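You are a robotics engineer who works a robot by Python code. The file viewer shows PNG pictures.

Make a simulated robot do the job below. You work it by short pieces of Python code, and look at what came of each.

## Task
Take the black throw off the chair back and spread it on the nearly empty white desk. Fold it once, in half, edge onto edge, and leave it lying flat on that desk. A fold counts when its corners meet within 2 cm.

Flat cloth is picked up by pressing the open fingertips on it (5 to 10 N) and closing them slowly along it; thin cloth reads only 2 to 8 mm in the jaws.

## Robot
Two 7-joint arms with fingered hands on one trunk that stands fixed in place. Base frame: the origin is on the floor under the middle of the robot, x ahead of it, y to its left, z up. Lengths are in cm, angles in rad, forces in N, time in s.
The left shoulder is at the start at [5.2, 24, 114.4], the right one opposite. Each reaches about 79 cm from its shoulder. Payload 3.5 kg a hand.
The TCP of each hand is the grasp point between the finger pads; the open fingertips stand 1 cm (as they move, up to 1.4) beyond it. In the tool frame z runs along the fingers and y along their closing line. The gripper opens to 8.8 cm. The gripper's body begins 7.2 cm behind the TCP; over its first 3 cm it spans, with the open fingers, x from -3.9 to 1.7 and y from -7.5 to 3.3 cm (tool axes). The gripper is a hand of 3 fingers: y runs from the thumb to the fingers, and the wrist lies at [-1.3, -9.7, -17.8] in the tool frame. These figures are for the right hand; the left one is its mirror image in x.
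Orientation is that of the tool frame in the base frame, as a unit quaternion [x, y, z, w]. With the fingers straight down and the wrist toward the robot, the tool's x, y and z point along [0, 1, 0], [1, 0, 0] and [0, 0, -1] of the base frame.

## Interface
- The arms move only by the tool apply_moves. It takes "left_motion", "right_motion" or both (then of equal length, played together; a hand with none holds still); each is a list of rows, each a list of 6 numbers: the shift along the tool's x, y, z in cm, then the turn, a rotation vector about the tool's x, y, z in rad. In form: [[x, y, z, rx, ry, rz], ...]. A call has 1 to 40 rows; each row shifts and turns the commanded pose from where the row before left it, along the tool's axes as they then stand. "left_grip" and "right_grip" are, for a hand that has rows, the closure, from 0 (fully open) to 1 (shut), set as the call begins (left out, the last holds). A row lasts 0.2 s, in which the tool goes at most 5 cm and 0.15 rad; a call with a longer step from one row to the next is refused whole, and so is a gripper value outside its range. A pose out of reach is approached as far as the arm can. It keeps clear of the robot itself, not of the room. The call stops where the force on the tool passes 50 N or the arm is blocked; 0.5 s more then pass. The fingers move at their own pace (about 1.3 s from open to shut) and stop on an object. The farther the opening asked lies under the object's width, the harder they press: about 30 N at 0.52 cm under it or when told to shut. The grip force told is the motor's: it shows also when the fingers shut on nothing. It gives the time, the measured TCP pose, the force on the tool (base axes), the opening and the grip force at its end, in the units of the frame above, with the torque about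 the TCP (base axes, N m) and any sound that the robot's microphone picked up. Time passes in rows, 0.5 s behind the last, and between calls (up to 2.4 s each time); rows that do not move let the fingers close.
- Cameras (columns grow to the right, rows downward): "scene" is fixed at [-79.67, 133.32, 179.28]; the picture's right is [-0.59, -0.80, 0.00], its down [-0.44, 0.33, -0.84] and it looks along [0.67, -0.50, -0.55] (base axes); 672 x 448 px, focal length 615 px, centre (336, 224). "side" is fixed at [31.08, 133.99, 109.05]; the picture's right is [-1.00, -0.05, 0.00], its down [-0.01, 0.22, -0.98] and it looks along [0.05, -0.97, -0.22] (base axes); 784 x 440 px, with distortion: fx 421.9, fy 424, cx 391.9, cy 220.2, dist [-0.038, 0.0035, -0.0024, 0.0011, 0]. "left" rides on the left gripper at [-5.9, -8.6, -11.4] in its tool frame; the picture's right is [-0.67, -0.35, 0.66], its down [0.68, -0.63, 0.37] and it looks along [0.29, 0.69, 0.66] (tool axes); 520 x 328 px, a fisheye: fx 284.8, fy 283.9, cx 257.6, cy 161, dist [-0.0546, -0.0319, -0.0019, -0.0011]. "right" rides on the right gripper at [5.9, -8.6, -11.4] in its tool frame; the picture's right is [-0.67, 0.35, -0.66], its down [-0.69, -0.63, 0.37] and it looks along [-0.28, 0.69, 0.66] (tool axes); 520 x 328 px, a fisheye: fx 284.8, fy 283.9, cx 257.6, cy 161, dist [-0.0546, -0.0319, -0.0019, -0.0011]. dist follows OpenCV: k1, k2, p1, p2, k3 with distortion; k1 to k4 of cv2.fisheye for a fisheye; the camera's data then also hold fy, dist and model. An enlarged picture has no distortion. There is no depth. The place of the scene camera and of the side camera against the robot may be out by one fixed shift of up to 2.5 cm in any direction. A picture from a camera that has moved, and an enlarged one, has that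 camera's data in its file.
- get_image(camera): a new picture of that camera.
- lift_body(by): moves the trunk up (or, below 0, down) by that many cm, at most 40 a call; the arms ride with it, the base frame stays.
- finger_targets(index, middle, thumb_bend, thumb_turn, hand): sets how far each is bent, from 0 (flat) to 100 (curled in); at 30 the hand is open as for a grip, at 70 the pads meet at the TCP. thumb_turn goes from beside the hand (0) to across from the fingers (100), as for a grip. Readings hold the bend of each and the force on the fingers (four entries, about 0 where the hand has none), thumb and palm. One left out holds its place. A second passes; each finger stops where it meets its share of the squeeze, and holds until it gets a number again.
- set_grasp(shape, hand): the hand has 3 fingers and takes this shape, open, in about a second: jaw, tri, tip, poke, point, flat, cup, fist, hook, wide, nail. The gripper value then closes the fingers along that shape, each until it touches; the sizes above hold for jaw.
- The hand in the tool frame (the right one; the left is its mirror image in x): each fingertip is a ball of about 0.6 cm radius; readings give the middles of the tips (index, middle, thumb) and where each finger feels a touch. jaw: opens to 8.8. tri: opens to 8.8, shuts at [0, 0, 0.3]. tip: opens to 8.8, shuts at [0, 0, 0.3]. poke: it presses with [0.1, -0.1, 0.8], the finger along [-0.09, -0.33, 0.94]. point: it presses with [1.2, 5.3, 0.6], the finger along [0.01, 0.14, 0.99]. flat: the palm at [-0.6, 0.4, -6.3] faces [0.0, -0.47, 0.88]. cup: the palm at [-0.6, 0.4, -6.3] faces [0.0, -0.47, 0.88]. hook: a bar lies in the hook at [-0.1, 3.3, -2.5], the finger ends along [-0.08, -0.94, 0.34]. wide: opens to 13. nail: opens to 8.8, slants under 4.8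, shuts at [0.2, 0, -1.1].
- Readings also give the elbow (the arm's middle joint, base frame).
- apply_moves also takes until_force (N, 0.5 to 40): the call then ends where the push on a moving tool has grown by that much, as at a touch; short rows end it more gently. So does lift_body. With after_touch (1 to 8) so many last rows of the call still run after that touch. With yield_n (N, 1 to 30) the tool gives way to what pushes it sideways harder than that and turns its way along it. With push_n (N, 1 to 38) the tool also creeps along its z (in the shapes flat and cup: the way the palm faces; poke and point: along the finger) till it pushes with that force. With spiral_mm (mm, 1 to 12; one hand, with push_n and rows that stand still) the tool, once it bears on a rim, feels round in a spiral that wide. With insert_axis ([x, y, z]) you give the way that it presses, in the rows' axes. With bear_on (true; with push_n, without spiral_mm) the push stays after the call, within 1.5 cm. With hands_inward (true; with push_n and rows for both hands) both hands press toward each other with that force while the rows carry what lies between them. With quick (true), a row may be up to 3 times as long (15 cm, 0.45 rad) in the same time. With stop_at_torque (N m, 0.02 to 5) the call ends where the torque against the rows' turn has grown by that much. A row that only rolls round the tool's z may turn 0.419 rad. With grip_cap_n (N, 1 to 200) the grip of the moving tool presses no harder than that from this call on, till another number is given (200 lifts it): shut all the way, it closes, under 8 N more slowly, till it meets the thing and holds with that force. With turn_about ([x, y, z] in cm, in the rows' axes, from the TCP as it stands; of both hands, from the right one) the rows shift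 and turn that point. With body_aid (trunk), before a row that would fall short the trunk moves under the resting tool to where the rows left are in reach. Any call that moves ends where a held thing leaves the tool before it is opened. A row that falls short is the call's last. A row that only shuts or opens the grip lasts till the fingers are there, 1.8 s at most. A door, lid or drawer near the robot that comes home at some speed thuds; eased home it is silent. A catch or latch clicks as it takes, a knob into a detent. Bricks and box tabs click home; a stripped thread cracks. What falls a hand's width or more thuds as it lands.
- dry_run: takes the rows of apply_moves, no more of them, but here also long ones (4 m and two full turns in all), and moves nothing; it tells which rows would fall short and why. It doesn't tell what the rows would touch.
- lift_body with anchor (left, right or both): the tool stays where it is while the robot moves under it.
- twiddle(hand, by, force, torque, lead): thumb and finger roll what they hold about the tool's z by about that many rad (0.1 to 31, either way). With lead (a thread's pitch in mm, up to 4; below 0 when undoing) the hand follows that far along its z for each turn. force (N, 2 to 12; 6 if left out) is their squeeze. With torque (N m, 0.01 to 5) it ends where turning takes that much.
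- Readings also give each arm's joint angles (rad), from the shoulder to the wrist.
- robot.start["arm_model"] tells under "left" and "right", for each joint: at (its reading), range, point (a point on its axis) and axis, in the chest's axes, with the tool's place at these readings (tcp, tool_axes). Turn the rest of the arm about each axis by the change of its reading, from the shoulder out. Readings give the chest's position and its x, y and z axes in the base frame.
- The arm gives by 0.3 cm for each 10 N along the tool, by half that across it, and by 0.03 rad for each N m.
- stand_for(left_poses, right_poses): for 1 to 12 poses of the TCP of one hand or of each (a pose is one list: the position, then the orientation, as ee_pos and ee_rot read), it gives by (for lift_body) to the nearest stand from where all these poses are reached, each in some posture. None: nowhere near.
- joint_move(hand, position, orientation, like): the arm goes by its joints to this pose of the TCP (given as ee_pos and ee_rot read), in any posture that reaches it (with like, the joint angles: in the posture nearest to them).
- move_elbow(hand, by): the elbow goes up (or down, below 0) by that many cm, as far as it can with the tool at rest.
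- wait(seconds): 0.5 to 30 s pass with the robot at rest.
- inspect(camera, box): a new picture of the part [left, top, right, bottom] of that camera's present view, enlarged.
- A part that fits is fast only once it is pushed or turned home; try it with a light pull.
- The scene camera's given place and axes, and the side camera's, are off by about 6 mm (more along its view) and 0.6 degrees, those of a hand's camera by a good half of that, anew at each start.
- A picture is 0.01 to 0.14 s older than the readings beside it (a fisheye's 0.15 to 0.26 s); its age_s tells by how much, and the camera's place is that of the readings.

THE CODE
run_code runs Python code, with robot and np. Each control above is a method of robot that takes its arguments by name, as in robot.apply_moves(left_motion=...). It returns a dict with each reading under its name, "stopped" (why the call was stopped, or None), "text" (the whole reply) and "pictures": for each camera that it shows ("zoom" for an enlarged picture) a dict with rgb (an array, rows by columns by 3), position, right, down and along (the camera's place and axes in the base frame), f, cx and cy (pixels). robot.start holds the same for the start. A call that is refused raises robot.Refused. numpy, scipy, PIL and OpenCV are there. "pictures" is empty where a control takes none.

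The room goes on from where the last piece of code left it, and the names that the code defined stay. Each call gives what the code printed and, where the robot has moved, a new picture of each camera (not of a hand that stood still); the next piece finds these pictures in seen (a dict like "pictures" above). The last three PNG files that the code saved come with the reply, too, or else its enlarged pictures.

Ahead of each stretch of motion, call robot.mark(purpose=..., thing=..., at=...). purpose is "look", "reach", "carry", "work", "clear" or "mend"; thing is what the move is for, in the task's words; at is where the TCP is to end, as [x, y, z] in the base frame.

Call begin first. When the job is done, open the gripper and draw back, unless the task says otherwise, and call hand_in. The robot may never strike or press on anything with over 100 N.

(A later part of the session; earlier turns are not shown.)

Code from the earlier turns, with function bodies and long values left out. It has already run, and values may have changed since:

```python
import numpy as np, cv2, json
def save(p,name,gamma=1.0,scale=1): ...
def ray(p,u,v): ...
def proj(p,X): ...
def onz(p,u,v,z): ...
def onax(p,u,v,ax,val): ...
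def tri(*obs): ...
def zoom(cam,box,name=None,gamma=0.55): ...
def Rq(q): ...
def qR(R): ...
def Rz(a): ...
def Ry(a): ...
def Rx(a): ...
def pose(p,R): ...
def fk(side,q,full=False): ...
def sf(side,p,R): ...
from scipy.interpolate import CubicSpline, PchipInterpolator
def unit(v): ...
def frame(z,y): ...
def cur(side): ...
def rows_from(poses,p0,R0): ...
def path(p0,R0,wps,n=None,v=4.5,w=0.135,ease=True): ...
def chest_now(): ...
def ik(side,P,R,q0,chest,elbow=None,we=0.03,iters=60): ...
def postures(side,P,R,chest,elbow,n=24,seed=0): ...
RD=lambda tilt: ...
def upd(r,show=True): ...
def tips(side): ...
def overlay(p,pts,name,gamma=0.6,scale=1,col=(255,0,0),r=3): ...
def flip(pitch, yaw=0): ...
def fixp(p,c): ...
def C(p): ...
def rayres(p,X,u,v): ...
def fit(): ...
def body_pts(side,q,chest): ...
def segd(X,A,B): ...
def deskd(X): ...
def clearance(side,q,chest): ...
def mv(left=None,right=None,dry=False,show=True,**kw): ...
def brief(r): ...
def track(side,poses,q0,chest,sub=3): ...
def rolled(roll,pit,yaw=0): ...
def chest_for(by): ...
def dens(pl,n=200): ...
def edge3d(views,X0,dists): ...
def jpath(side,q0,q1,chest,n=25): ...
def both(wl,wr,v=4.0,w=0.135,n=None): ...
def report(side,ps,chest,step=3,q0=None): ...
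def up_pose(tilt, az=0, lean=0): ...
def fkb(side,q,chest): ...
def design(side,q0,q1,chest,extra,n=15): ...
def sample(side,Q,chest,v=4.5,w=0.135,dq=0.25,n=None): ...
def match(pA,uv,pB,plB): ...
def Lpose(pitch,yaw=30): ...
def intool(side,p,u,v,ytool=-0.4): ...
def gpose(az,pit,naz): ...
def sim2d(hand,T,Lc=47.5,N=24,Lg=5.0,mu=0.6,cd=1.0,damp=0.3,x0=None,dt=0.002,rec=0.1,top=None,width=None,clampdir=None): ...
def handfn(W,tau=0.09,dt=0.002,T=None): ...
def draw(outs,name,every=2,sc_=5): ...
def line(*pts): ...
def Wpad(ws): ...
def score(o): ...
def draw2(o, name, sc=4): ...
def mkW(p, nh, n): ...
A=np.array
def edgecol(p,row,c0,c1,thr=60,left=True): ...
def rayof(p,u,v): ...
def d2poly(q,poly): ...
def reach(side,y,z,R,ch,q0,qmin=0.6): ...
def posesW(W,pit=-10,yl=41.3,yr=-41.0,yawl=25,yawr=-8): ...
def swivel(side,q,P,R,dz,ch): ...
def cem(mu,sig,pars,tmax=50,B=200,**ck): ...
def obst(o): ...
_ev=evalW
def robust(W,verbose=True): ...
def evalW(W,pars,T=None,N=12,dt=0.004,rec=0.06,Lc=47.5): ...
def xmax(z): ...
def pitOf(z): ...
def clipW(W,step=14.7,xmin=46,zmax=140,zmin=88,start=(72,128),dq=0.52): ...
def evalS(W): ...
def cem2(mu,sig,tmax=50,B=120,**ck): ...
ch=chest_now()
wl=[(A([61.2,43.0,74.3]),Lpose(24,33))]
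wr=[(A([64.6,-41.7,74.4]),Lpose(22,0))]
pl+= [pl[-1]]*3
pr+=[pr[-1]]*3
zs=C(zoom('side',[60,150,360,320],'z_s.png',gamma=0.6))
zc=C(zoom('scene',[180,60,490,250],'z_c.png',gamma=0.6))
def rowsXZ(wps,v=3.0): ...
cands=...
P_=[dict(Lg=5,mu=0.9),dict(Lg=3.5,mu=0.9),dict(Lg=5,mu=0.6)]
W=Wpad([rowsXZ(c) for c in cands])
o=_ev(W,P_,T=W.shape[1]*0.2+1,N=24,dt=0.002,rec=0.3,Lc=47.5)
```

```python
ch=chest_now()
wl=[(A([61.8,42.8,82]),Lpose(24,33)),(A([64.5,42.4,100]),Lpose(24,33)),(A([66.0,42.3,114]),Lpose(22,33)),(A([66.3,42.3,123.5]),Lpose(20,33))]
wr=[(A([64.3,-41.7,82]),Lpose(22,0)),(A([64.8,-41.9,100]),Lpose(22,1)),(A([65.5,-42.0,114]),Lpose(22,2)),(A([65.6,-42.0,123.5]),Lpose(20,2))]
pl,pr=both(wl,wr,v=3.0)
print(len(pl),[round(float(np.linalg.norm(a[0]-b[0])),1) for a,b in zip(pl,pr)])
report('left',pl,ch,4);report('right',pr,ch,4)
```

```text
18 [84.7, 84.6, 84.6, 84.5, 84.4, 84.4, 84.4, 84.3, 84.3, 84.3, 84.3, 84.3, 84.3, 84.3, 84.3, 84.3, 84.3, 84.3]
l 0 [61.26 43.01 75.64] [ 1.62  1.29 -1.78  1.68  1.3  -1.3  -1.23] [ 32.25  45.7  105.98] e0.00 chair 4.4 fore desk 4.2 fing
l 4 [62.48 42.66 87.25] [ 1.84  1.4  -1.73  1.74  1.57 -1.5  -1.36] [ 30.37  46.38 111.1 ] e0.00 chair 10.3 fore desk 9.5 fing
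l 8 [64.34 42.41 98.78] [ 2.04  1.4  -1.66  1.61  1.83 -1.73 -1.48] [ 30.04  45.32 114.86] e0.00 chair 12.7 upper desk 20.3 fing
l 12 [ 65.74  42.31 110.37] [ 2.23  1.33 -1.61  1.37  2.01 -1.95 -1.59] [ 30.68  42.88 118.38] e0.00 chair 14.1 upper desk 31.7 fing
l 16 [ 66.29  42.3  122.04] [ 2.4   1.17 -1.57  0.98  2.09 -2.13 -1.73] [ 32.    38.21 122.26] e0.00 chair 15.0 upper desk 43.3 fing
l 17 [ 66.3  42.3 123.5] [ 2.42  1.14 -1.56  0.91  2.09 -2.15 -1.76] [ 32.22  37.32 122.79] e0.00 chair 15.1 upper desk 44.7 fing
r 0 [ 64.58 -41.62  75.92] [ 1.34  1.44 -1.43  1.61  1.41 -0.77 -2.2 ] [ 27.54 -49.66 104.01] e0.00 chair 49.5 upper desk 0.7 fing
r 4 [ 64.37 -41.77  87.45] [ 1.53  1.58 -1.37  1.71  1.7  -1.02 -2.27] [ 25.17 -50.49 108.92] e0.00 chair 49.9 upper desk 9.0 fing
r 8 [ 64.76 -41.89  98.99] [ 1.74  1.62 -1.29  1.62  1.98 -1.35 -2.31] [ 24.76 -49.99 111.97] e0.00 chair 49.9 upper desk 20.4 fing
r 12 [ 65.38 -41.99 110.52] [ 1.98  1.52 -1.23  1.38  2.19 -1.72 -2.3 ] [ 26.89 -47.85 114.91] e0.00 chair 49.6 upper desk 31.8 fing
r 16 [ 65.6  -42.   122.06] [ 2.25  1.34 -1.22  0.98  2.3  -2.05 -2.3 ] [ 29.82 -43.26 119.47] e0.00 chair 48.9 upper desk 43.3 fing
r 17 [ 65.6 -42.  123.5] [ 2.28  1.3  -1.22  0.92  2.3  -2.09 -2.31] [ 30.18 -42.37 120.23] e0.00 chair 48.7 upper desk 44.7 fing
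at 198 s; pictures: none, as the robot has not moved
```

```python
robot.mark(purpose='work',thing='black throw: fold it in half',at=[65.6,-42.0,123.5])
r=mv(left=pl,right=pr)
r=robot.wait(seconds=5); upd(r,False)
r=robot.wait(seconds=2); upd(r,False); print({k:np.round(v,2).tolist() for k,v in r.items() if 'mean' in k})
zs=C(zoom('side',[170,30,400,290],'z_s.png',gamma=0.5))
zc=C(zoom('scene',[240,0,510,215],'z_c.png',gamma=0.5))
```

```text
t 203.1 stopped None
left [66.48, 42.33, 123.48] [0.672, -0.442, 0.223, -0.551] F [0.5, -0.4, -2.0] w 0.0 gf 29.4 ff [0.0, 0.0, 0.1, 0.0, 0.1, 0.0] 
    q [2.426, 1.126, -1.559, 0.892, 2.103, -2.171, -1.765] elbow [32.07, 37.36, 122.78]
right [65.73, -41.92, 123.45] [0.586, -0.572, 0.397, -0.415] F [-0.3, 1.4, -1.0] w 0.0 gf 30.1 ff [0.0, 0.1, 0.0, 0.0, 0.0, 0.1] 
    q [2.3, 1.312, -1.243, 0.92, 2.309, -2.082, -2.314] elbow [29.6, -42.35, 120.77]
{"left joints allow a turn about the tool's z of": [1.92, -5.411], "right joints allow a turn about the tool's z of": [2.967, -1.222]}
chest [5.96, 0.01, 103.84] [-12.5, 33.0]
{'left_mean force': [0.28, -0.91, -1.23], 'right_mean force': [-0.06, 1.12, -1.21]}
at 210 s; pictures: scene, right, left, side, z_s.png, z_c.png
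```

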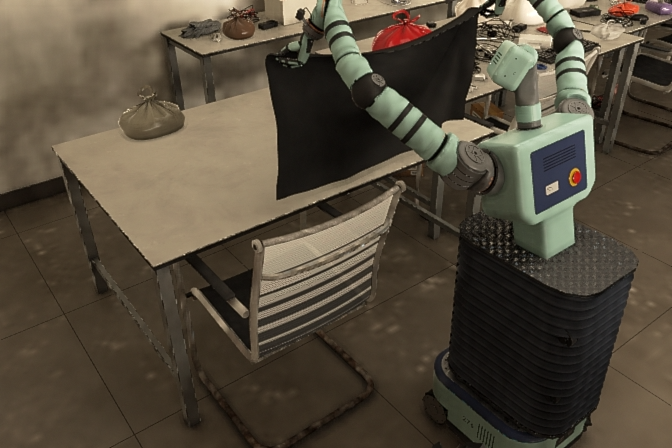

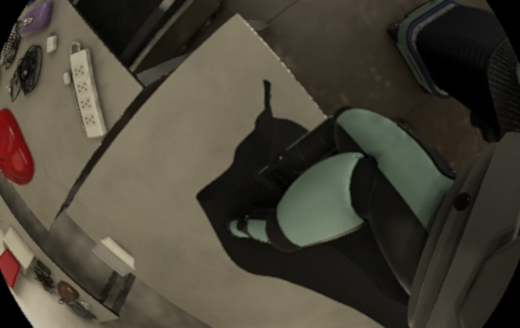

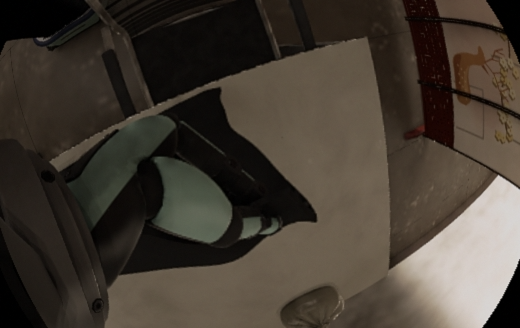

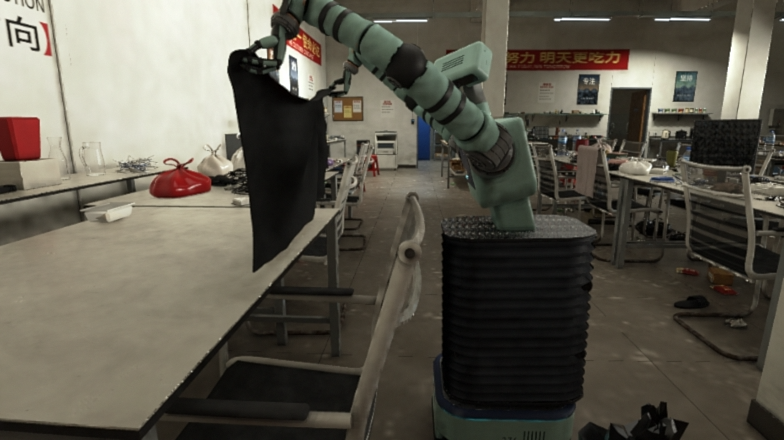

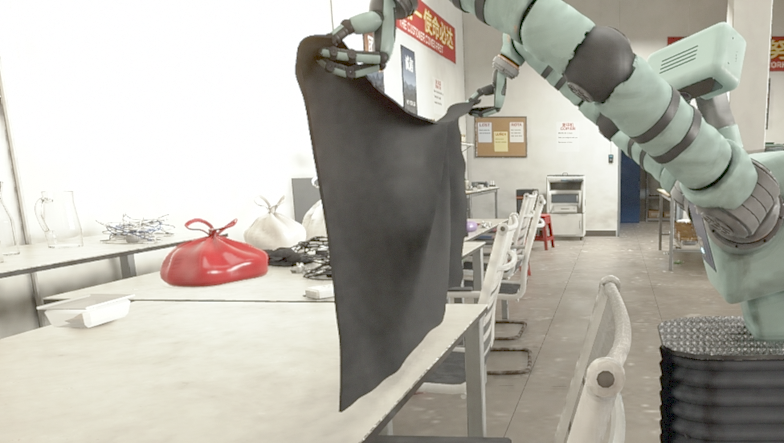

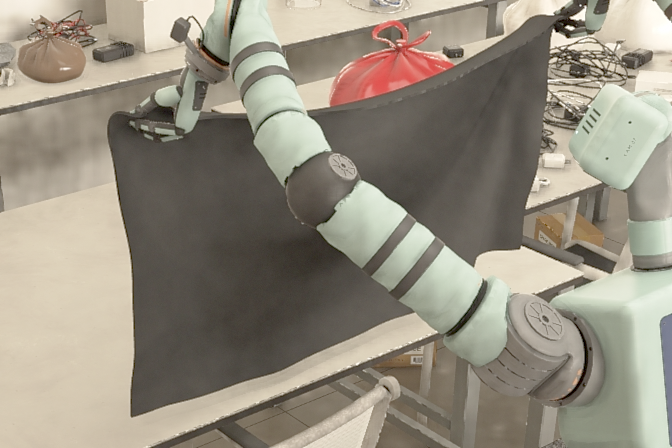

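```python
zr=zoom('right',[200,50,360,210],'z_r.png',gamma=0.5)
zl=zoom('left',[40,50,260,220],'z_l.png',gamma=0.5)
print('FR',tri((zs,340,411),(zc,132,416)))
pr_=seen['right']
print('RR',tri((pr_,266,81),(zc,520,249)), tri((pr_,266,81),(zs,461,286)))
hs=A([(340,411),(360,398),(380,384),(400,368),(412,352),(425,337),(442,322)],float)
for (u,v) in [(132,416),(180,401),(230,386),(290,364),(340,345),(380,325),(410,314)]:
    xx=np.arange(58,80,0.25)
    dd=[d2poly(proj(zs,onax(zc,u,v,0,x))[0],hs) for x in xx]
    i=np.argmin(dd);print((u,v),onax(zc,u,v,0,xx[i]).round(1),round(dd[i],1),[float(x) for x,d in zip(xx,dd) if d<1.5][::3])
```

```text
FR (array([65.83, 46.62, 78.73]), [0.02, 0.02])
RR (array([ 68.63, -41.7 ,  81.41]), [0.19, 0.19]) (array([ 68.65, -41.72,  80.72]), [0.05, 0.05])
(132, 416) [65.8 46.7 78.8] 0.4 [60.5, 61.25, 62.0, 62.75, 63.5, 64.25, 65.0, 65.75]
(180, 401) [62.5 39.9 80.5] 0.1 [60.75, 61.5, 62.25, 63.0, 63.75, 64.5, 65.25, 66.0, 66.75, 67.5]
(230, 386) [65.  28.7 78.1] 0.0 [62.75, 63.5, 64.25, 65.0, 65.75, 66.5, 67.25]
(290, 364) [66.2 15.4 77.1] 0.1 [65.5, 66.25, 67.0]
(340, 345) [68.8  2.4 75.4] 0.0 [67.75, 68.5, 69.25]
(380, 325) [66.5 -4.7 78. ] 0.1 [64.5, 65.25, 66.0, 66.75, 67.5, 68.25]
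(410, 314) [ 66.5 -11.8  77.9] 0.0 [66.25, 67.0, 67.75, 68.5]
at 210 s; pictures: z_r.png, z_l.png
```

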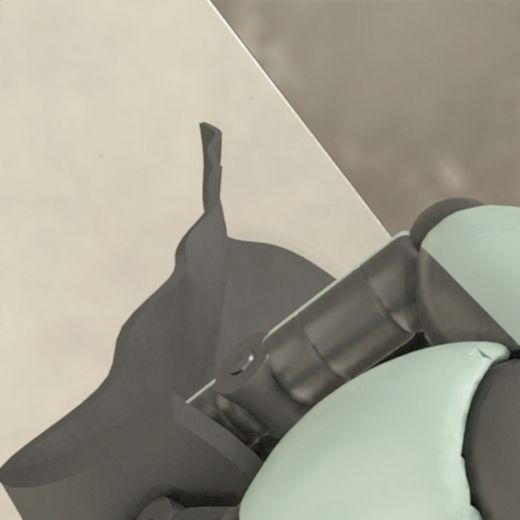

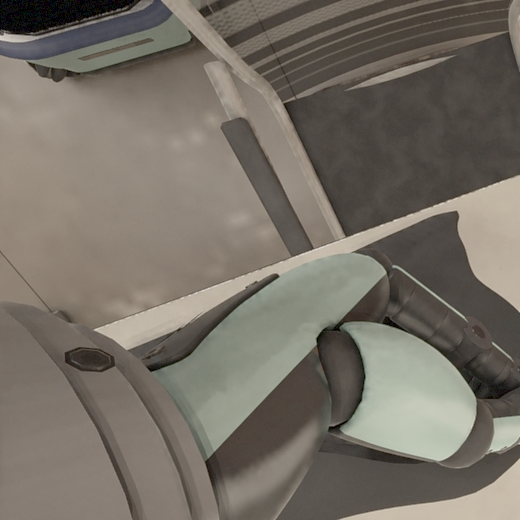

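```python
ch=chest_now()
wl=[(A([68.0,42.9,121.3]),Lpose(21,33))]
wr=[(A([66.5,-42.8,119.4]),Lpose(27,2))]
pl,pr=both(wl,wr,v=1.2)
print(len(pl));report('left',pl,ch,9);report('right',pr,ch,9)
r=mv(left=pl,right=pr)
r=robot.wait(seconds=3); upd(r,False); print({k:np.round(v,2).tolist() for k,v in r.items() if 'mean' in k})
zs=C(zoom('side',[170,30,400,290],'z_s.png',gamma=0.5))
zc=C(zoom('scene',[240,0,510,215],'z_c.png',gamma=0.5))
zr=zoom('right',[200,50,360,210],'z_r.png',gamma=0.5)
```

```text
5
l 0 [ 66.68  42.42 123.24] [ 2.41  1.12 -1.55  0.87  2.09 -2.15 -1.79] [ 32.6   36.87 122.59] e0.00 chair 15.0 upper desk 44.5 fing
l 4 [ 68.   42.9 121.3] [ 2.36  1.1  -1.55  0.85  2.05 -2.09 -1.83] [ 33.39  36.75 121.68] e0.00 chair 14.6 upper desk 42.5 fing
r 0 [ 65.86 -42.   122.94] [ 2.29  1.29 -1.25  0.9   2.31 -2.08 -2.32] [ 30.35 -42.09 120.21] e0.00 chair 48.6 upper desk 44.2 fing
r 4 [ 66.5 -42.8 119.4] [ 2.25  1.25 -1.28  0.81  2.37 -2.15 -2.34] [ 31.57 -41.36 119.54] e0.00 chair 48.4 upper desk 40.8 fing
t 211.7 stopped None
left [68.0, 42.96, 121.24] [0.671, -0.442, 0.223, -0.551] F [0.7, -2.3, -1.3] w 0.0 gf 29.7 ff [0.1, 0.0, 0.1, 0.0, 0.0, 0.0] 
    q [2.368, 1.115, -1.543, 0.876, 2.047, -2.098, -1.806] elbow [32.84, 37.19, 121.81]
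right [66.44, -42.72, 119.43] [0.61, -0.594, 0.36, -0.382] F [-0.5, 1.1, 0.1] w 0.0 gf 30.4 ff [0.0, 0.0, 0.0, 0.0, 0.0, 0.0] 
    q [2.243, 1.276, -1.257, 0.843, 2.368, -2.152, -2.33] elbow [30.8, -41.85, 119.41]
{"left joints allow a turn about the tool's z of": [1.92, -5.411], "right joints allow a turn about the tool's z of": [2.793, -1.047]}
chest [5.98, 0.01, 103.84] [-12.5, 33.0]
{'left_mean force': [-0.05, -1.7, -1.0], 'right_mean force': [-0.06, 1.83, -1.08]}
at 215 s; pictures: scene, right, left, side, z_s.png, z_c.png, z_r.png
```

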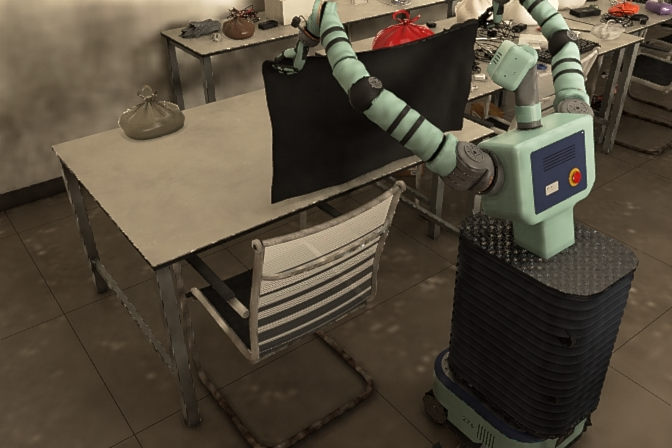

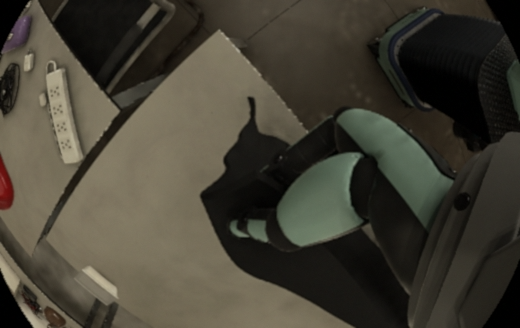

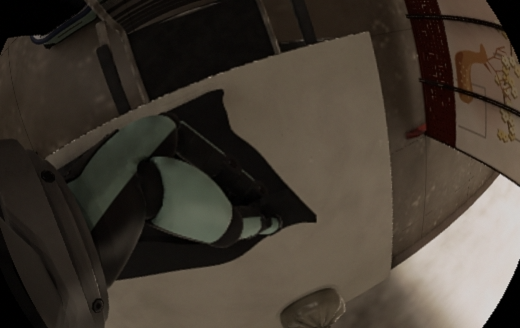

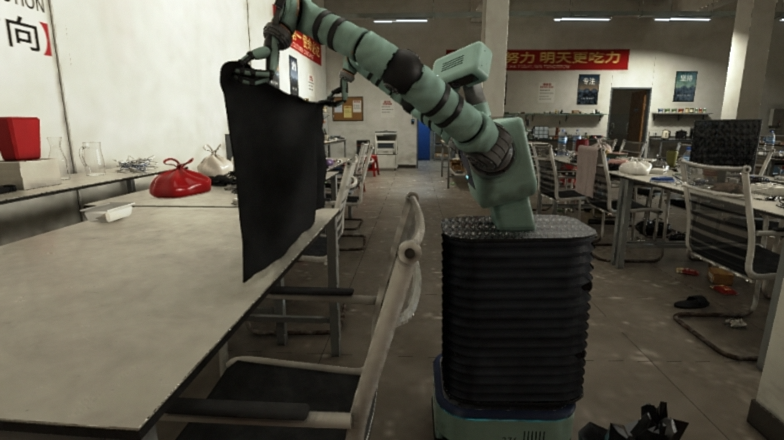

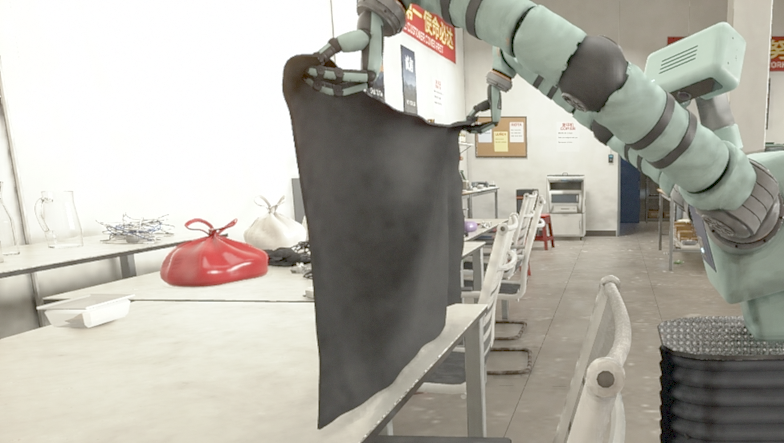

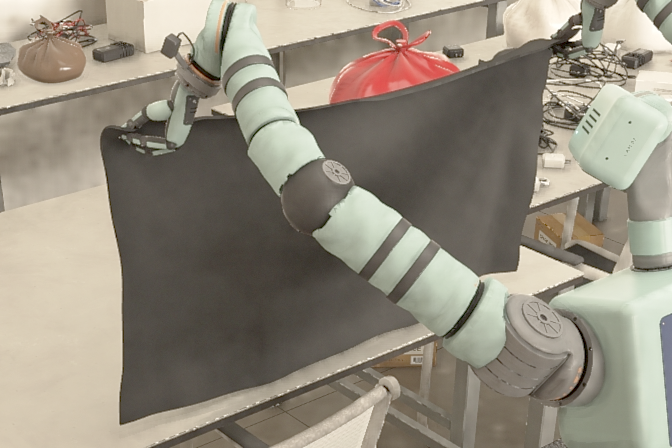

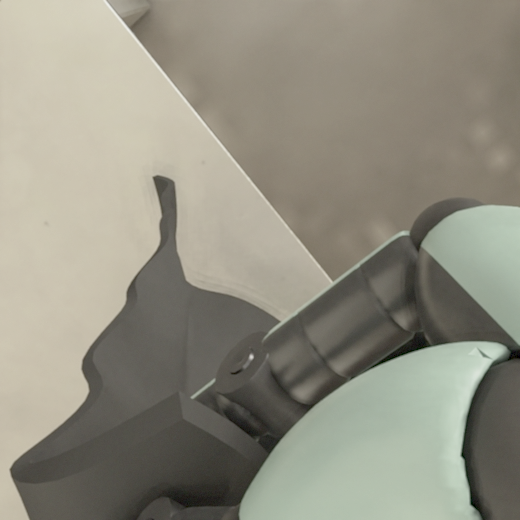

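```python
print('FR',tri((zs,318,429),(zc,120,424)))
print('RR',tri((zr,162,178),(zc,517,270)), tri((zr,162,178),(zs,461,302)))
hs=A([(318,429),(345,414),(370,398),(390,384),(405,366),(422,347),(443,332)],float)
for (u,v) in [(170,411),(230,395),(290,372),(330,355),(370,335),(410,324)]:
    xx=np.arange(58,80,0.25)
    dd=[d2poly(proj(zs,onax(zc,u,v,0,x))[0],hs) for x in xx]
    i=np.argmin(dd);print((u,v),onax(zc,u,v,0,xx[i]).round(1),round(dd[i],1),[float(x) for x,d in zip(xx,dd) if d<1.5][::3])
for (u,v) in [(175,220),(185,280),(230,293),(278,320)]: print('r',onz(zr,u,v,75.5).round(1))
pl_=seen['left']
for (u,v) in [(222,91),(200,96),(175,108),(130,120),(100,140),(70,168)]: print('l',onz(pl_,u,v,75.5).round(1))
for (u,v) in [(368,33),(280,54),(200,82),(110,125)]: print('edge l',onz(pl_,u,v,72.5).round(1))
for (u,v) in [(110,0),(220,140),(330,280)]: print('edge r',onz(zr,u,v,72.5).round(1))
```

```text
FR (array([68.63, 47.26, 76.32]), [0.14, 0.14])
RR (array([ 68.83, -41.77,  77.03]), [0.2, 0.2]) (array([ 68.8 , -41.82,  76.6 ]), [0.07, 0.07])
(170, 411) [68.5 38.  75.2] 0.8 [63.0, 63.75, 64.5, 65.25, 66.0, 66.75, 67.5, 68.25, 69.0, 69.75, 70.5]
(230, 395) [75.2 21.4 69.2] 0.5 [67.25, 68.0, 68.75, 69.5, 70.25, 71.0, 71.75, 72.5, 73.25, 74.0, 74.75, 75.5, 76.25, 77.0, 77.75, 78.5, 79.25]
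(290, 372) [68.  14.  74.4] 0.1 [67.25, 68.0, 68.75]
(330, 355) [68.5  4.8 74.4] 0.1 [67.5, 68.25, 69.0, 69.75]
(370, 335) [63.5  0.3 78.8] 1.3 [63.25, 64.0]
(410, 324) [ 66.5 -11.9  75.9] 0.9 [66.25, 67.0, 67.75, 68.5]
r [ 70.1 -38.9  75.5]
r [ 72.3 -35.1  75.5]
r [ 70.5 -32.3  75.5]
r [ 69.1 -28.5  75.5]
l [68.6 47.1 75.5]
l [68.  42.5 75.5]
l [68.3 36.8 75.5]
l [66.8 26.9 75.5]
l [67.8 18.6 75.5]
l [70.3  7.9 75.5]
edge l [65.6 88.3 72.5]
edge l [65.4 62.5 72.5]
edge l [65.5 43.6 72.5]
edge l [66.2 21.2 72.5]
edge r [ 64.4 -52.3  72.5]
edge r [ 64.5 -40.7  72.5]
edge r [ 64.7 -27.4  72.5]
at 215 s; pictures: none, as the robot has not moved
```

```python
cands=[[(68.5,120.3),(68.5,118),(71,116),(76,112.5),(81,106),(84,98),(84,90)],
       [(68.5,120.3),(67.8,117.5),(70,115),(75,111),(81,104),(84,97),(84,90)],
       [(68.5,120.3),(67.5,117.5),(71.5,115.5),(78,112),(82.5,105),(84,97),(84,90)],
       [(68.5,120.3),(69,117),(71,113.5),(75,109),(81,102),(84,96),(84,90)]]
W=Wpad([rowsXZ(c,v=1.6) for c in cands]);print(W.shape)
for Lc in [44.2,45.5,46.4]:
    o=_ev(W,P_,T=W.shape[1]*0.2+1,N=24,dt=0.002,rec=0.3,Lc=Lc)
    print(Lc,'hem',o[-1,:,:,-1,0].round(1).tolist(),'\n   heel',o[-1,...,0].max(-1).round(1).tolist())
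    if Lc==45.5: draw2(o[:,:,0],'s1.png')
```

```text
(4, 25, 2)
44.2 hem [[66.5, 67.7, 66.1], [75.5, 72.0, 76.3], [70.8, 70.8, 76.6], [65.3, 67.1, 64.7]] 
   heel [[92.5, 92.8, 92.3], [84.4, 90.1, 84.2], [95.1, 94.6, 84.3], [91.8, 92.5, 91.4]]
45.5 hem [[75.8, 67.6, 77.4], [75.3, 71.2, 76.2], [76.9, 73.5, 78.5], [65.6, 66.9, 64.8]] 
   heel [[84.4, 93.6, 84.7], [84.5, 90.4, 84.5], [84.6, 89.9, 84.7], [92.7, 93.2, 92.2]]
46.4 hem [[63.0, 66.9, 60.5], [65.1, 66.8, 64.2], [65.0, 66.8, 62.5], [73.5, 71.1, 74.7]] 
   heel [[91.7, 93.6, 88.0], [92.9, 93.6, 92.5], [92.9, 93.5, 91.4], [85.4, 88.9, 85.0]]
at 215 s; pictures: s1.png
```

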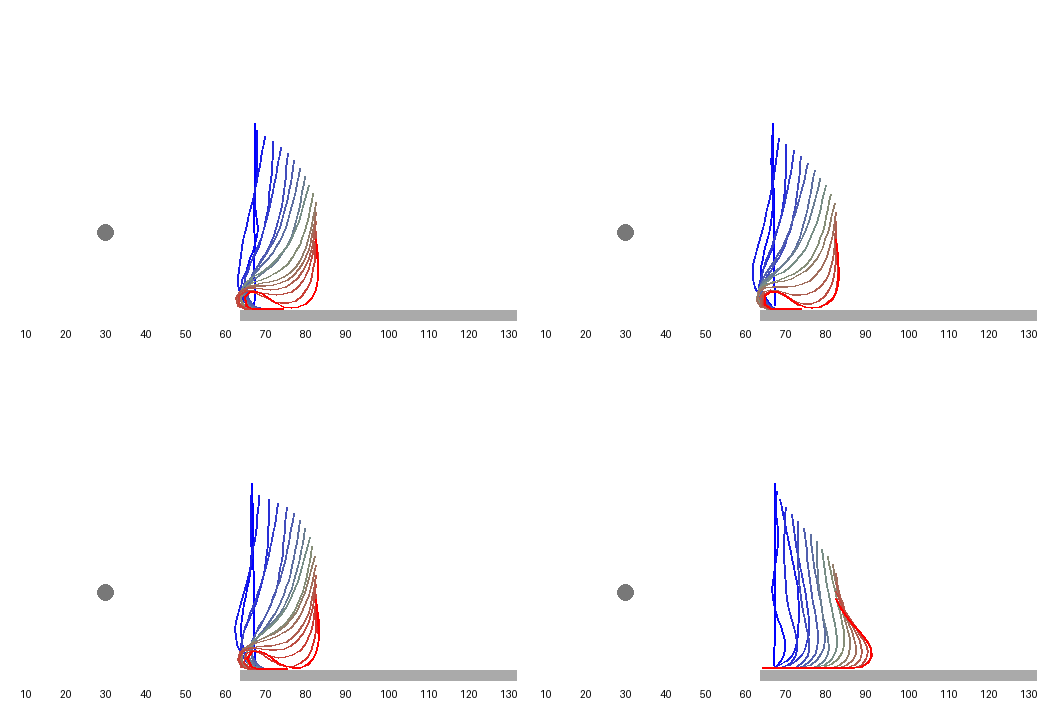

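```python
cands=[[(68.5,120.3),(72.7,118),(77,115.8),(80.3,112.3),(82.6,108),(83.8,103.5),(84.2,99),(84.2,95),(84,91)],
       [(68.5,120.3),(72.3,117.4),(76.3,114.7),(79.5,111.2),(82,107),(83.5,102.8),(84.2,98.5),(84.2,94.5),(84,91)],
       [(68.5,120.3),(71.8,116.9),(75.2,113.6),(78.2,110),(81,106),(83,102),(84,98),(84.2,94),(84,91)],
       [(68.5,120.3),(71.5,118.3),(74.5,116.3),(77.3,114),(79.6,111.2),(81.6,108),(83,104.5),(84,101),(84.2,97.5),(84.2,94),(84,91)]]
W=Wpad([A(c,float) for c in cands]);print(W.shape)
for Lc in [43.0,44.2,45.5,46.4]:
    o=_ev(W,P_,T=W.shape[1]*0.2+1,N=24,dt=0.002,rec=0.2,Lc=Lc)
    print(Lc,'hem',o[-1,:,:,-1,0].round(1).tolist(),'\n   heel',o[-1,...,0].max(-1).round(1).tolist())
    if Lc==45.5: draw2(o[:,:,0],'s1.png')
```

```text
(4, 11, 2)
43.0 hem [[72.1, 73.0, 72.1], [70.0, 70.6, 70.1], [68.5, 68.9, 68.4], [72.1, 72.7, 71.9]] 
   heel [[94.7, 94.9, 94.8], [93.5, 93.4, 93.5], [92.4, 92.3, 92.4], [94.7, 94.7, 94.6]]
44.2 hem [[69.9, 71.0, 70.3], [68.3, 69.1, 68.5], [67.8, 68.4, 67.6], [69.4, 69.9, 69.3]] 
   heel [[94.1, 94.2, 94.3], [93.1, 93.4, 93.3], [92.8, 92.9, 92.7], [93.8, 93.7, 93.7]]
45.5 hem [[68.3, 70.8, 68.7], [71.2, 70.3, 72.2], [70.8, 70.6, 71.6], [67.8, 68.4, 67.7]] 
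   heel [[93.9, 94.8, 94.1], [84.9, 89.5, 84.8], [85.4, 88.1, 85.4], [93.5, 93.8, 93.5]]
46.4 hem [[71.3, 72.1, 71.3], [68.8, 68.8, 72.7], [68.4, 62.5, 68.6], [71.7, 70.6, 72.2]] 
   heel [[84.7, 91.6, 84.3], [84.0, 93.9, 84.4], [94.6, 90.3, 94.7], [84.6, 90.4, 84.7]]
at 215 s; pictures: s1.png
```

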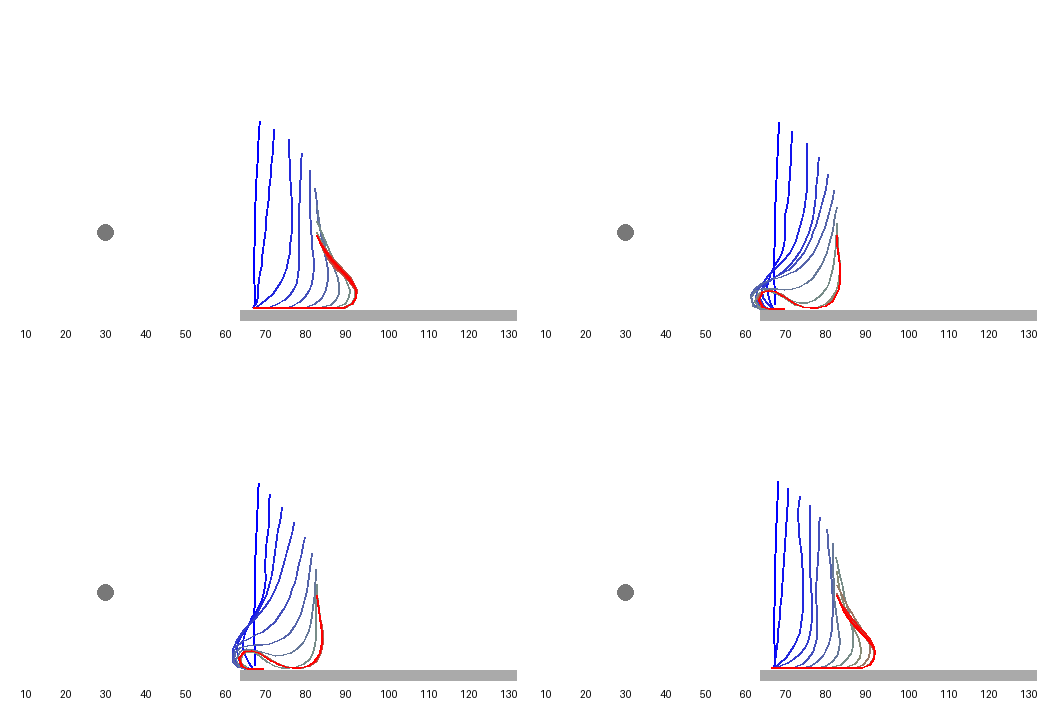

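```python
def b1(z,xe=82):
    return np.vstack([rowsXZ([(68.5,120.3),(62,120.3),(60,z+2),(62,z),(70,z),(xe-2,z),(xe+1,z-3),(84.2,z-10),(84.2,95),(84,91)],v=2.2)])
cands=[b1(116.5),b1(115.3),b1(114),b1(115.3,80)]
W=Wpad(cands);print(W.shape)
for Lc in [43.0,44.2,45.5,46.4]:
    o=_ev(W,P_,T=W.shape[1]*0.2+1,N=24,dt=0.002,rec=0.3,Lc=Lc)
    print(Lc,'hem',o[-1,:,:,-1,0].round(1).tolist(),'\n   heel',o[-1,...,0].max(-1).round(1).tolist())
    if Lc==45.5: draw2(o[:,:,0],'s1.png')
```

```text
(4, 27, 2)
43.0 hem [[80.0, 83.4, 79.5], [72.8, 74.3, 72.7], [71.2, 73.0, 71.5], [71.4, 73.0, 71.3]] 
   heel [[99.0, 84.8, 98.7], [95.1, 95.4, 95.0], [94.2, 94.8, 94.3], [94.3, 94.7, 94.2]]
44.2 hem [[72.7, 74.6, 72.8], [71.4, 72.8, 71.6], [70.6, 73.2, 71.3], [69.4, 71.0, 69.7]] 
   heel [[95.7, 96.3, 95.7], [95.0, 95.3, 95.1], [94.6, 95.6, 94.9], [93.8, 94.3, 94.0]]
45.5 hem [[70.8, 72.5, 71.0], [70.5, 73.2, 71.3], [65.6, 65.9, 67.6], [67.0, 69.5, 67.5]] 
   heel [[95.5, 95.9, 95.6], [95.3, 96.2, 95.7], [92.2, 92.0, 93.5], [93.1, 94.1, 93.4]]
46.4 hem [[70.7, 73.1, 71.4], [66.2, 65.9, 68.9], [65.4, 65.8, 65.5], [65.2, 65.6, 65.2]] 
   heel [[95.9, 96.6, 96.3], [93.2, 92.5, 94.8], [92.7, 92.4, 92.8], [92.6, 92.3, 92.6]]
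at 215 s; pictures: s1.png
```

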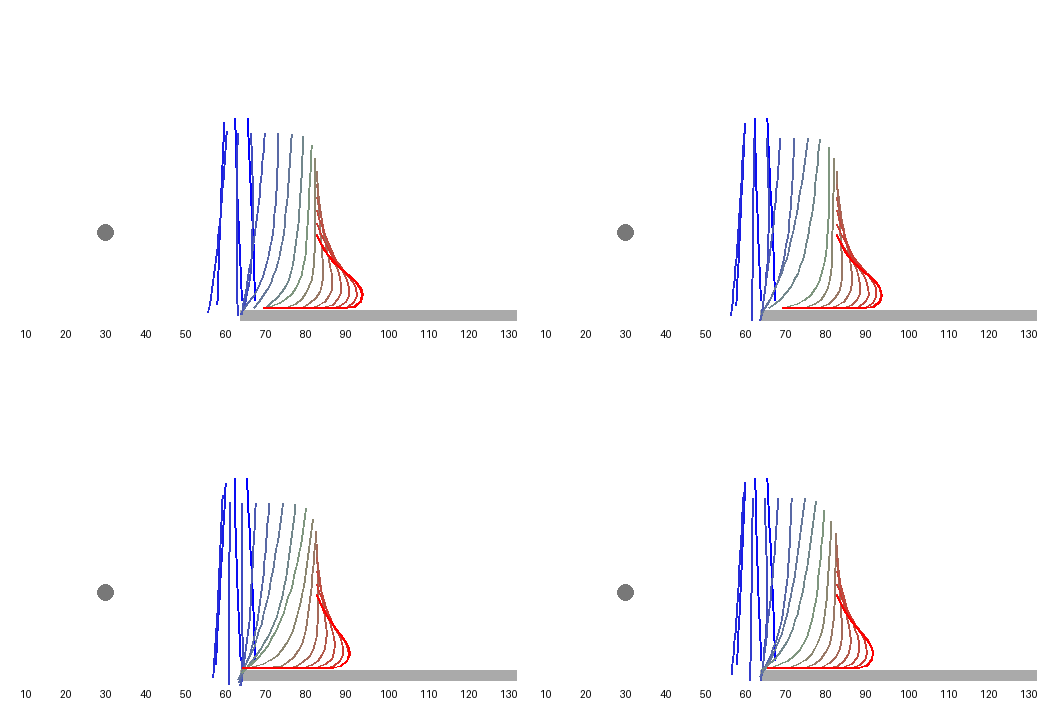

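```python
ch=chest_now()
Lw=[(62,121.2,25),(59.3,119,25),(61.5,116.3,24),(69,116.2,15),(74.5,116.2,7)]
wl=[(A([x,42.8,z]),Lpose(p,33)) for x,z,p in Lw]
wr=[(A([x-1.5,-42.7,z-1.9]),Lpose(p+5,2)) for x,z,p in Lw]
pl,pr=both(wl,wr,v=1.7)
print(len(pl),[round(float(np.linalg.norm(a[0]-b[0])),1) for a,b in zip(pl,pr)])
report('left',pl,ch,6);report('right',pr,ch,6)
robot.mark(purpose='work',thing='black throw: fold it in half',at=[73,-42.7,114.3])
r=mv(left=pl,right=pr)
r=robot.wait(seconds=1.5); upd(r,False); print({k:np.round(v,2).tolist() for k,v in r.items() if 'mean' in k})
zs=C(zoom('side',[170,60,400,310],'z_s.png',gamma=0.5))
zc=C(zoom('scene',[240,10,510,225],'z_c.png',gamma=0.5))
zr=zoom('right',[220,10,400,190],'z_r.png',gamma=0.5)
```

```text
17 [85.7, 85.6, 85.6, 85.5, 85.5, 85.5, 85.5, 85.5, 85.5, 85.5, 85.5, 85.5, 85.5, 85.5, 85.5, 85.5, 85.5]
l 0 [ 67.16  42.92 121.19] [ 2.37  1.14 -1.55  0.92  2.07 -2.12 -1.78] [ 32.71  37.78 121.67] e0.00 chair 14.8 upper desk 42.4 fing
l 6 [ 59.63  42.8  118.03] [ 2.44  1.41 -1.63  1.42  2.26 -2.26 -1.49] [ 27.17  43.75 121.25] e0.00 chair 15.6 upper desk 40.1 fing
l 12 [ 68.74  42.8  116.2 ] [ 2.25  1.24 -1.53  1.16  1.91 -1.9  -1.7 ] [ 32.14  40.77 119.16] e0.00 chair 14.0 upper desk 37.3 fing
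l 16 [ 74.5  42.8 116.2] [ 2.18  1.11 -1.5   0.93  1.71 -1.65 -1.83] [ 35.13  37.85 117.86] e0.00 chair 13.0 upper desk 37.1 fing
r 0 [ 65.63 -42.71 119.43] [ 2.24  1.29 -1.26  0.88  2.39 -2.16 -2.3 ] [ 30.89 -42.23 119.35] e0.00 chair 48.6 upper desk 40.9 fing
r 6 [ 58.14 -42.7  116.11] [ 2.21  1.59 -1.3   1.38  2.52 -2.16 -2.09] [ 24.28 -48.08 117.47] e0.00 chair 49.9 upper desk 38.8 fing
r 12 [ 67.25 -42.7  114.3 ] [ 2.06  1.43 -1.22  1.18  2.2  -1.79 -2.37] [ 28.88 -45.96 115.99] e0.00 chair 49.1 upper desk 35.5 fing
r 16 [ 73.  -42.7 114.3] [ 2.    1.32 -1.18  1.01  2.03 -1.56 -2.54] [ 31.81 -43.99 114.93] e0.00 chair 48.6 upper desk 35.3 fing
t 219.0 stopped None
left [74.42, 42.92, 116.18] [0.642, -0.376, 0.295, -0.599] F [0.1, -2.8, -1.1] w 0.0 gf 29.8 ff [0.1, 0.0, 0.1, 0.1, 0.0, 0.1] 
    q [2.204, 1.112, -1.525, 0.941, 1.728, -1.658, -1.817] elbow [34.63, 37.99, 118.3]
right [72.84, -42.86, 114.16] [0.559, -0.544, 0.433, -0.452] F [0.1, 0.2, -0.9] w 0.0 gf 30.3 ff [0.0, 0.0, 0.0, 0.1, 0.0, 0.0] 
    q [2.032, 1.337, -1.246, 1.028, 2.066, -1.543, -2.545] elbow [31.12, -44.05, 115.56]
{"left joints allow a turn about the tool's z of": [2.618, -5.236], "right joints allow a turn about the tool's z of": [6.283, -5.585]}
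chest [5.95, 0.02, 103.87] [-12.5, 33.0]
{'left_mean force': [0.12, -1.64, -1.13], 'right_mean force': [0.04, 1.69, -1.2]}
at 221 s; pictures: scene, right, left, side, z_s.png, z_c.png, z_r.png
```

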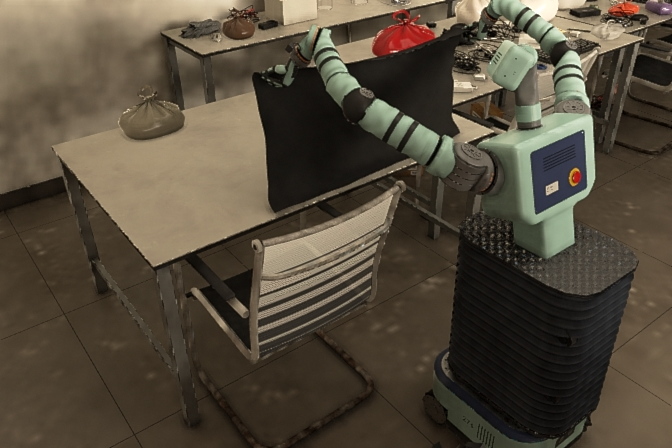

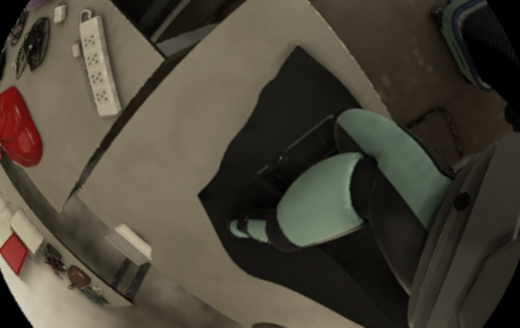

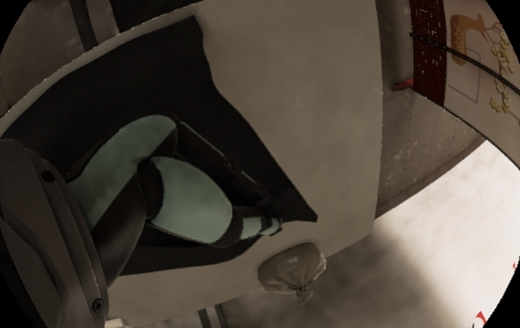

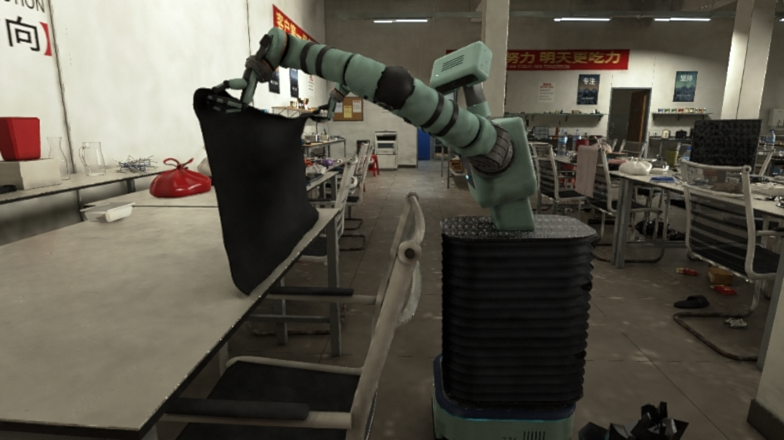

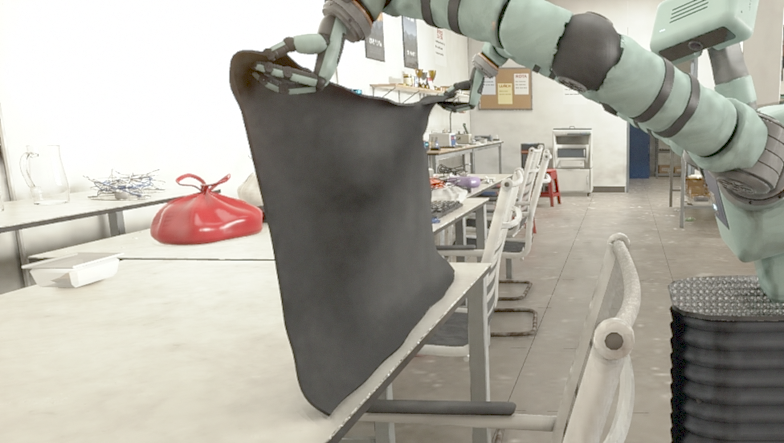

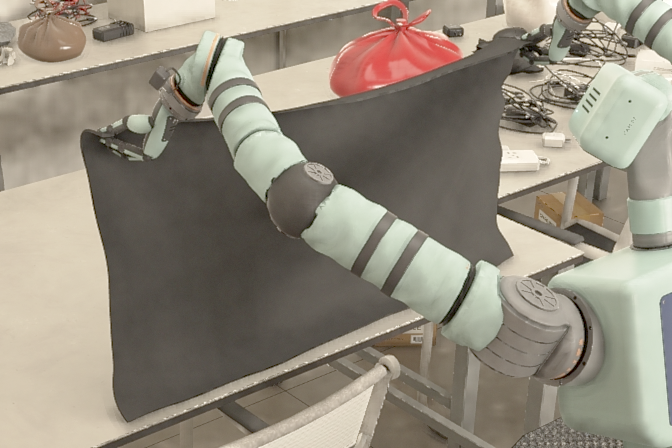

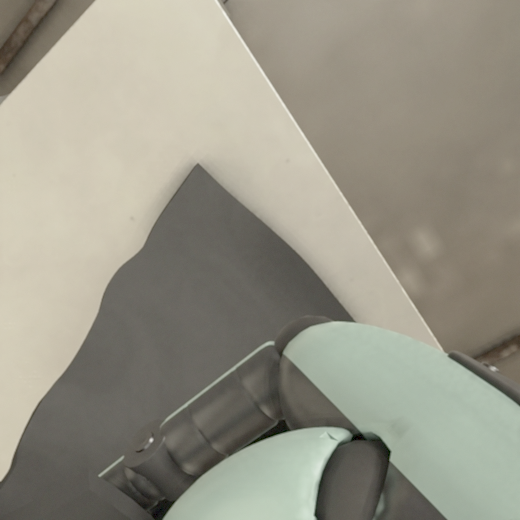

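```python
pl_=seen['left']
print('FR',tri((zs,329,415),(zc,127,421)), tri((pl_,194,16),(zs,329,415)))
print('RR',tri((zr,198,164),(zc,511,257)), tri((zr,198,164),(zs,454,274)))
print('c',[onz(zc,u,v,73).round(1).tolist() for u,v in [(127,421),(180,404),(240,381),(290,360),(340,338),(400,311)]])
print('r',[onz(zr,u,v,73).round(1).tolist() for u,v in [(198,164),(250,212),(300,256),(352,320)]])
print('l',[onz(pl_,u,v,73).round(1).tolist() for u,v in [(194,16),(150,31),(100,56),(55,84),(15,120)]])
```

```text
FR (array([67.17, 47.06, 73.48]), [0.04, 0.04]) (array([67.7 , 46.39, 73.15]), [0.25, 0.25])
RR (array([ 71.83, -44.08,  73.58]), [0.4, 0.4]) (array([ 71.74, -44.22,  72.77]), [0.12, 0.12])
c [[67.9, 46.6, 73.0], [67.0, 37.2, 73.0], [67.0, 25.3, 73.0], [67.5, 14.4, 73.0], [68.2, 2.7, 73.0], [69.4, -12.4, 73.0]]
r [[71.6, -44.3, 73.0], [70.6, -39.0, 73.0], [69.4, -33.9, 73.0], [69.0, -27.0, 73.0]]
l [[68.0, 46.5, 73.0], [67.6, 38.0, 73.0], [67.7, 27.4, 73.0], [67.8, 15.8, 73.0], [68.6, 1.1, 73.0]]
at 221 s; pictures: none, as the robot has not moved
```

```python
pre=rowsXZ([(60,115.3),(68,115.3),(75.3,115.3)],v=1.5); pre=np.vstack([pre,[pre[-1]]*6])
conts=[[(75.3,115.3),(77.5,112),(80.5,106),(83,99),(84.2,92),(83.5,87)],
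       [(75.3,115.3),(76.3,111.5),(79,105.5),(82.3,98.5),(84.2,92),(83.5,87)],
       [(75.3,115.3),(75.3,111),(77,105),(81,98),(84,92),(83.5,87)],
       [(75.3,115.3),(74,111),(75,105),(80,98),(84,92),(83.5,87)]]
W=Wpad([np.vstack([pre,rowsXZ(c,v=2.2)]) for c in conts]);print(W.shape)
for Lc in [44.2,45.5]:
    o=_ev(W,P_,T=W.shape[1]*0.2+1,N=24,dt=0.002,rec=0.2,Lc=Lc)
    print(Lc,'hem0',o[len(pre),0,:,-1,0].round(1),'hem',o[-1,:,:,-1,0].round(1).tolist(),'\n   heel',o[-1,...,0].max(-1).round(1).tolist())
    if Lc==45.5: draw2(o[len(pre):,:,0],'s1.png')
```

```text
(4, 34, 2)
44.2 hem0 [67.4 68.8 67.4] hem [[66.5, 68.3, 66.4], [66.2, 68.1, 66.0], [66.0, 68.0, 65.8], [65.6, 67.9, 65.3]] 
   heel [[93.7, 94.3, 93.6], [93.5, 94.3, 93.4], [93.4, 94.3, 93.3], [93.2, 94.2, 93.0]]
45.5 hem0 [65.3 65.7 65.3] hem [[64.1, 65.6, 63.9], [63.7, 65.4, 63.3], [63.4, 65.2, 62.8], [62.9, 65.1, 62.2]] 
   heel [[93.0, 93.6, 92.9], [92.8, 93.4, 92.5], [92.6, 93.3, 92.2], [92.3, 93.2, 91.9]]
at 221 s; pictures: s1.png
```

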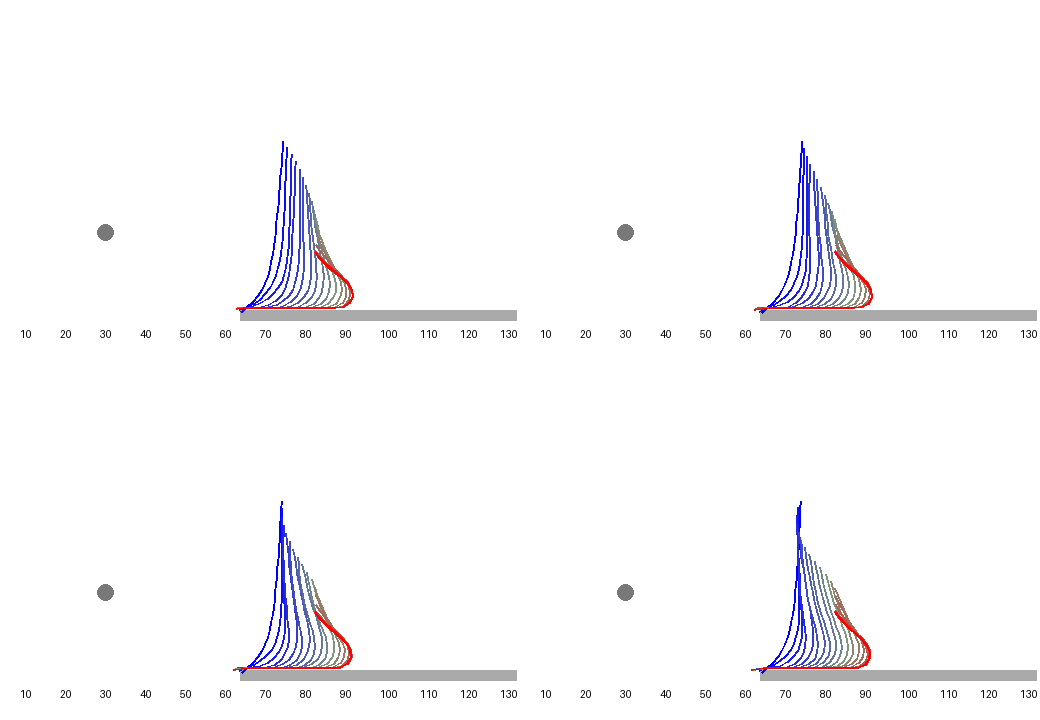

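```python
ch=chest_now()
wl=[(A([77.0,43.1,113]),Lpose(3,33)),(A([80.0,43.6,106.5]),Lpose(0,33)),(A([82.0,44.2,99]),Lpose(0,33)),(A([82.3,44.6,93]),Lpose(2,33))]
wr=[(A([72.8,-42.1,110.2]),Lpose(12,2)),(A([75.5,-41.6,104]),Lpose(8,2)),(A([80.7,-41.1,97.5]),Lpose(3,2)),(A([84.2,-40.7,92]),Lpose(2,2))]
pl,pr=both(wl,wr,v=2.2)
print(len(pl),[round(float(np.linalg.norm(a[0]-b[0])),1) for a,b in zip(pl,pr)])
report('left',pl,ch,3);report('right',pr,ch,3)
r=mv(left=pl,right=pr,dry=True)
```

```text
13 [85.5, 85.4, 85.3, 85.3, 85.3, 85.3, 85.3, 85.3, 85.3, 85.3, 85.3, 85.3, 85.3]
l 0 [ 75.18  42.96 115.38] [ 2.17  1.1  -1.52  0.92  1.69 -1.6  -1.83] [ 35.39  37.7  117.61] e0.00 chair 12.9 upper desk 36.3 fing
l 3 [ 78.54  43.31 110.13] [ 2.06  1.06 -1.54  0.89  1.55 -1.36 -1.82] [ 36.8   37.48 114.79] e0.00 chair 11.3 upper desk 31.0 fing
l 6 [ 80.76  43.78 104.29] [ 1.95  1.01 -1.57  0.83  1.45 -1.2  -1.8 ] [ 38.13  36.84 111.84] e0.00 chair 9.5 upper desk 25.2 fing
l 9 [82.06 44.26 98.2 ] [ 1.86  0.94 -1.59  0.74  1.39 -1.07 -1.81] [ 39.25  35.87 108.73] e0.00 chair 7.5 upper desk 19.1 fing
l 12 [82.3 44.6 93. ] [ 1.78  0.88 -1.6   0.67  1.38 -0.99 -1.82] [ 39.86  35.11 106.13] e0.00 chair 5.8 upper desk 13.9 fing
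r 0 [ 72.83 -42.49 113.13] [ 2.01  1.34 -1.25  1.06  2.05 -1.51 -2.53] [ 31.3  -44.47 114.98] e0.00 chair 48.7 upper desk 34.1 fing
r 3 [ 73.79 -41.81 106.9 ] [ 1.86  1.39 -1.26  1.23  1.92 -1.26 -2.51] [ 30.52 -46.16 112.46] e0.00 chair 48.9 upper desk 27.9 fing
r 6 [ 77.3  -41.41 101.53] [ 1.74  1.31 -1.27  1.16  1.78 -1.03 -2.57] [ 32.44 -45.28 109.74] e0.00 chair 48.5 upper desk 22.5 fing
r 9 [ 81.36 -41.03  96.55] [ 1.66  1.15 -1.27  0.96  1.71 -0.84 -2.7 ] [ 35.41 -42.69 106.54] e0.00 chair 47.7 upper desk 17.5 fing
r 12 [ 84.2 -40.7  92. ] [ 1.61  0.98 -1.23  0.7   1.75 -0.74 -2.9 ] [ 38.04 -39.07 103.5 ] e0.00 chair 46.8 upper desk 12.9 fing
every row is in reach
left fingertips at the last pose, as now bent (base frame): [[82.2, 44.8, 93.3], [83.1, 43.6, 92.9], [82.6, 44.5, 93.9]]
right fingertips at the last pose, as now bent (base frame): [[84.6, -41.2, 91.8], [84.8, -39.7, 91.7], [84.7, -40.6, 92.9]]
at 222 s; pictures: scene, side
```

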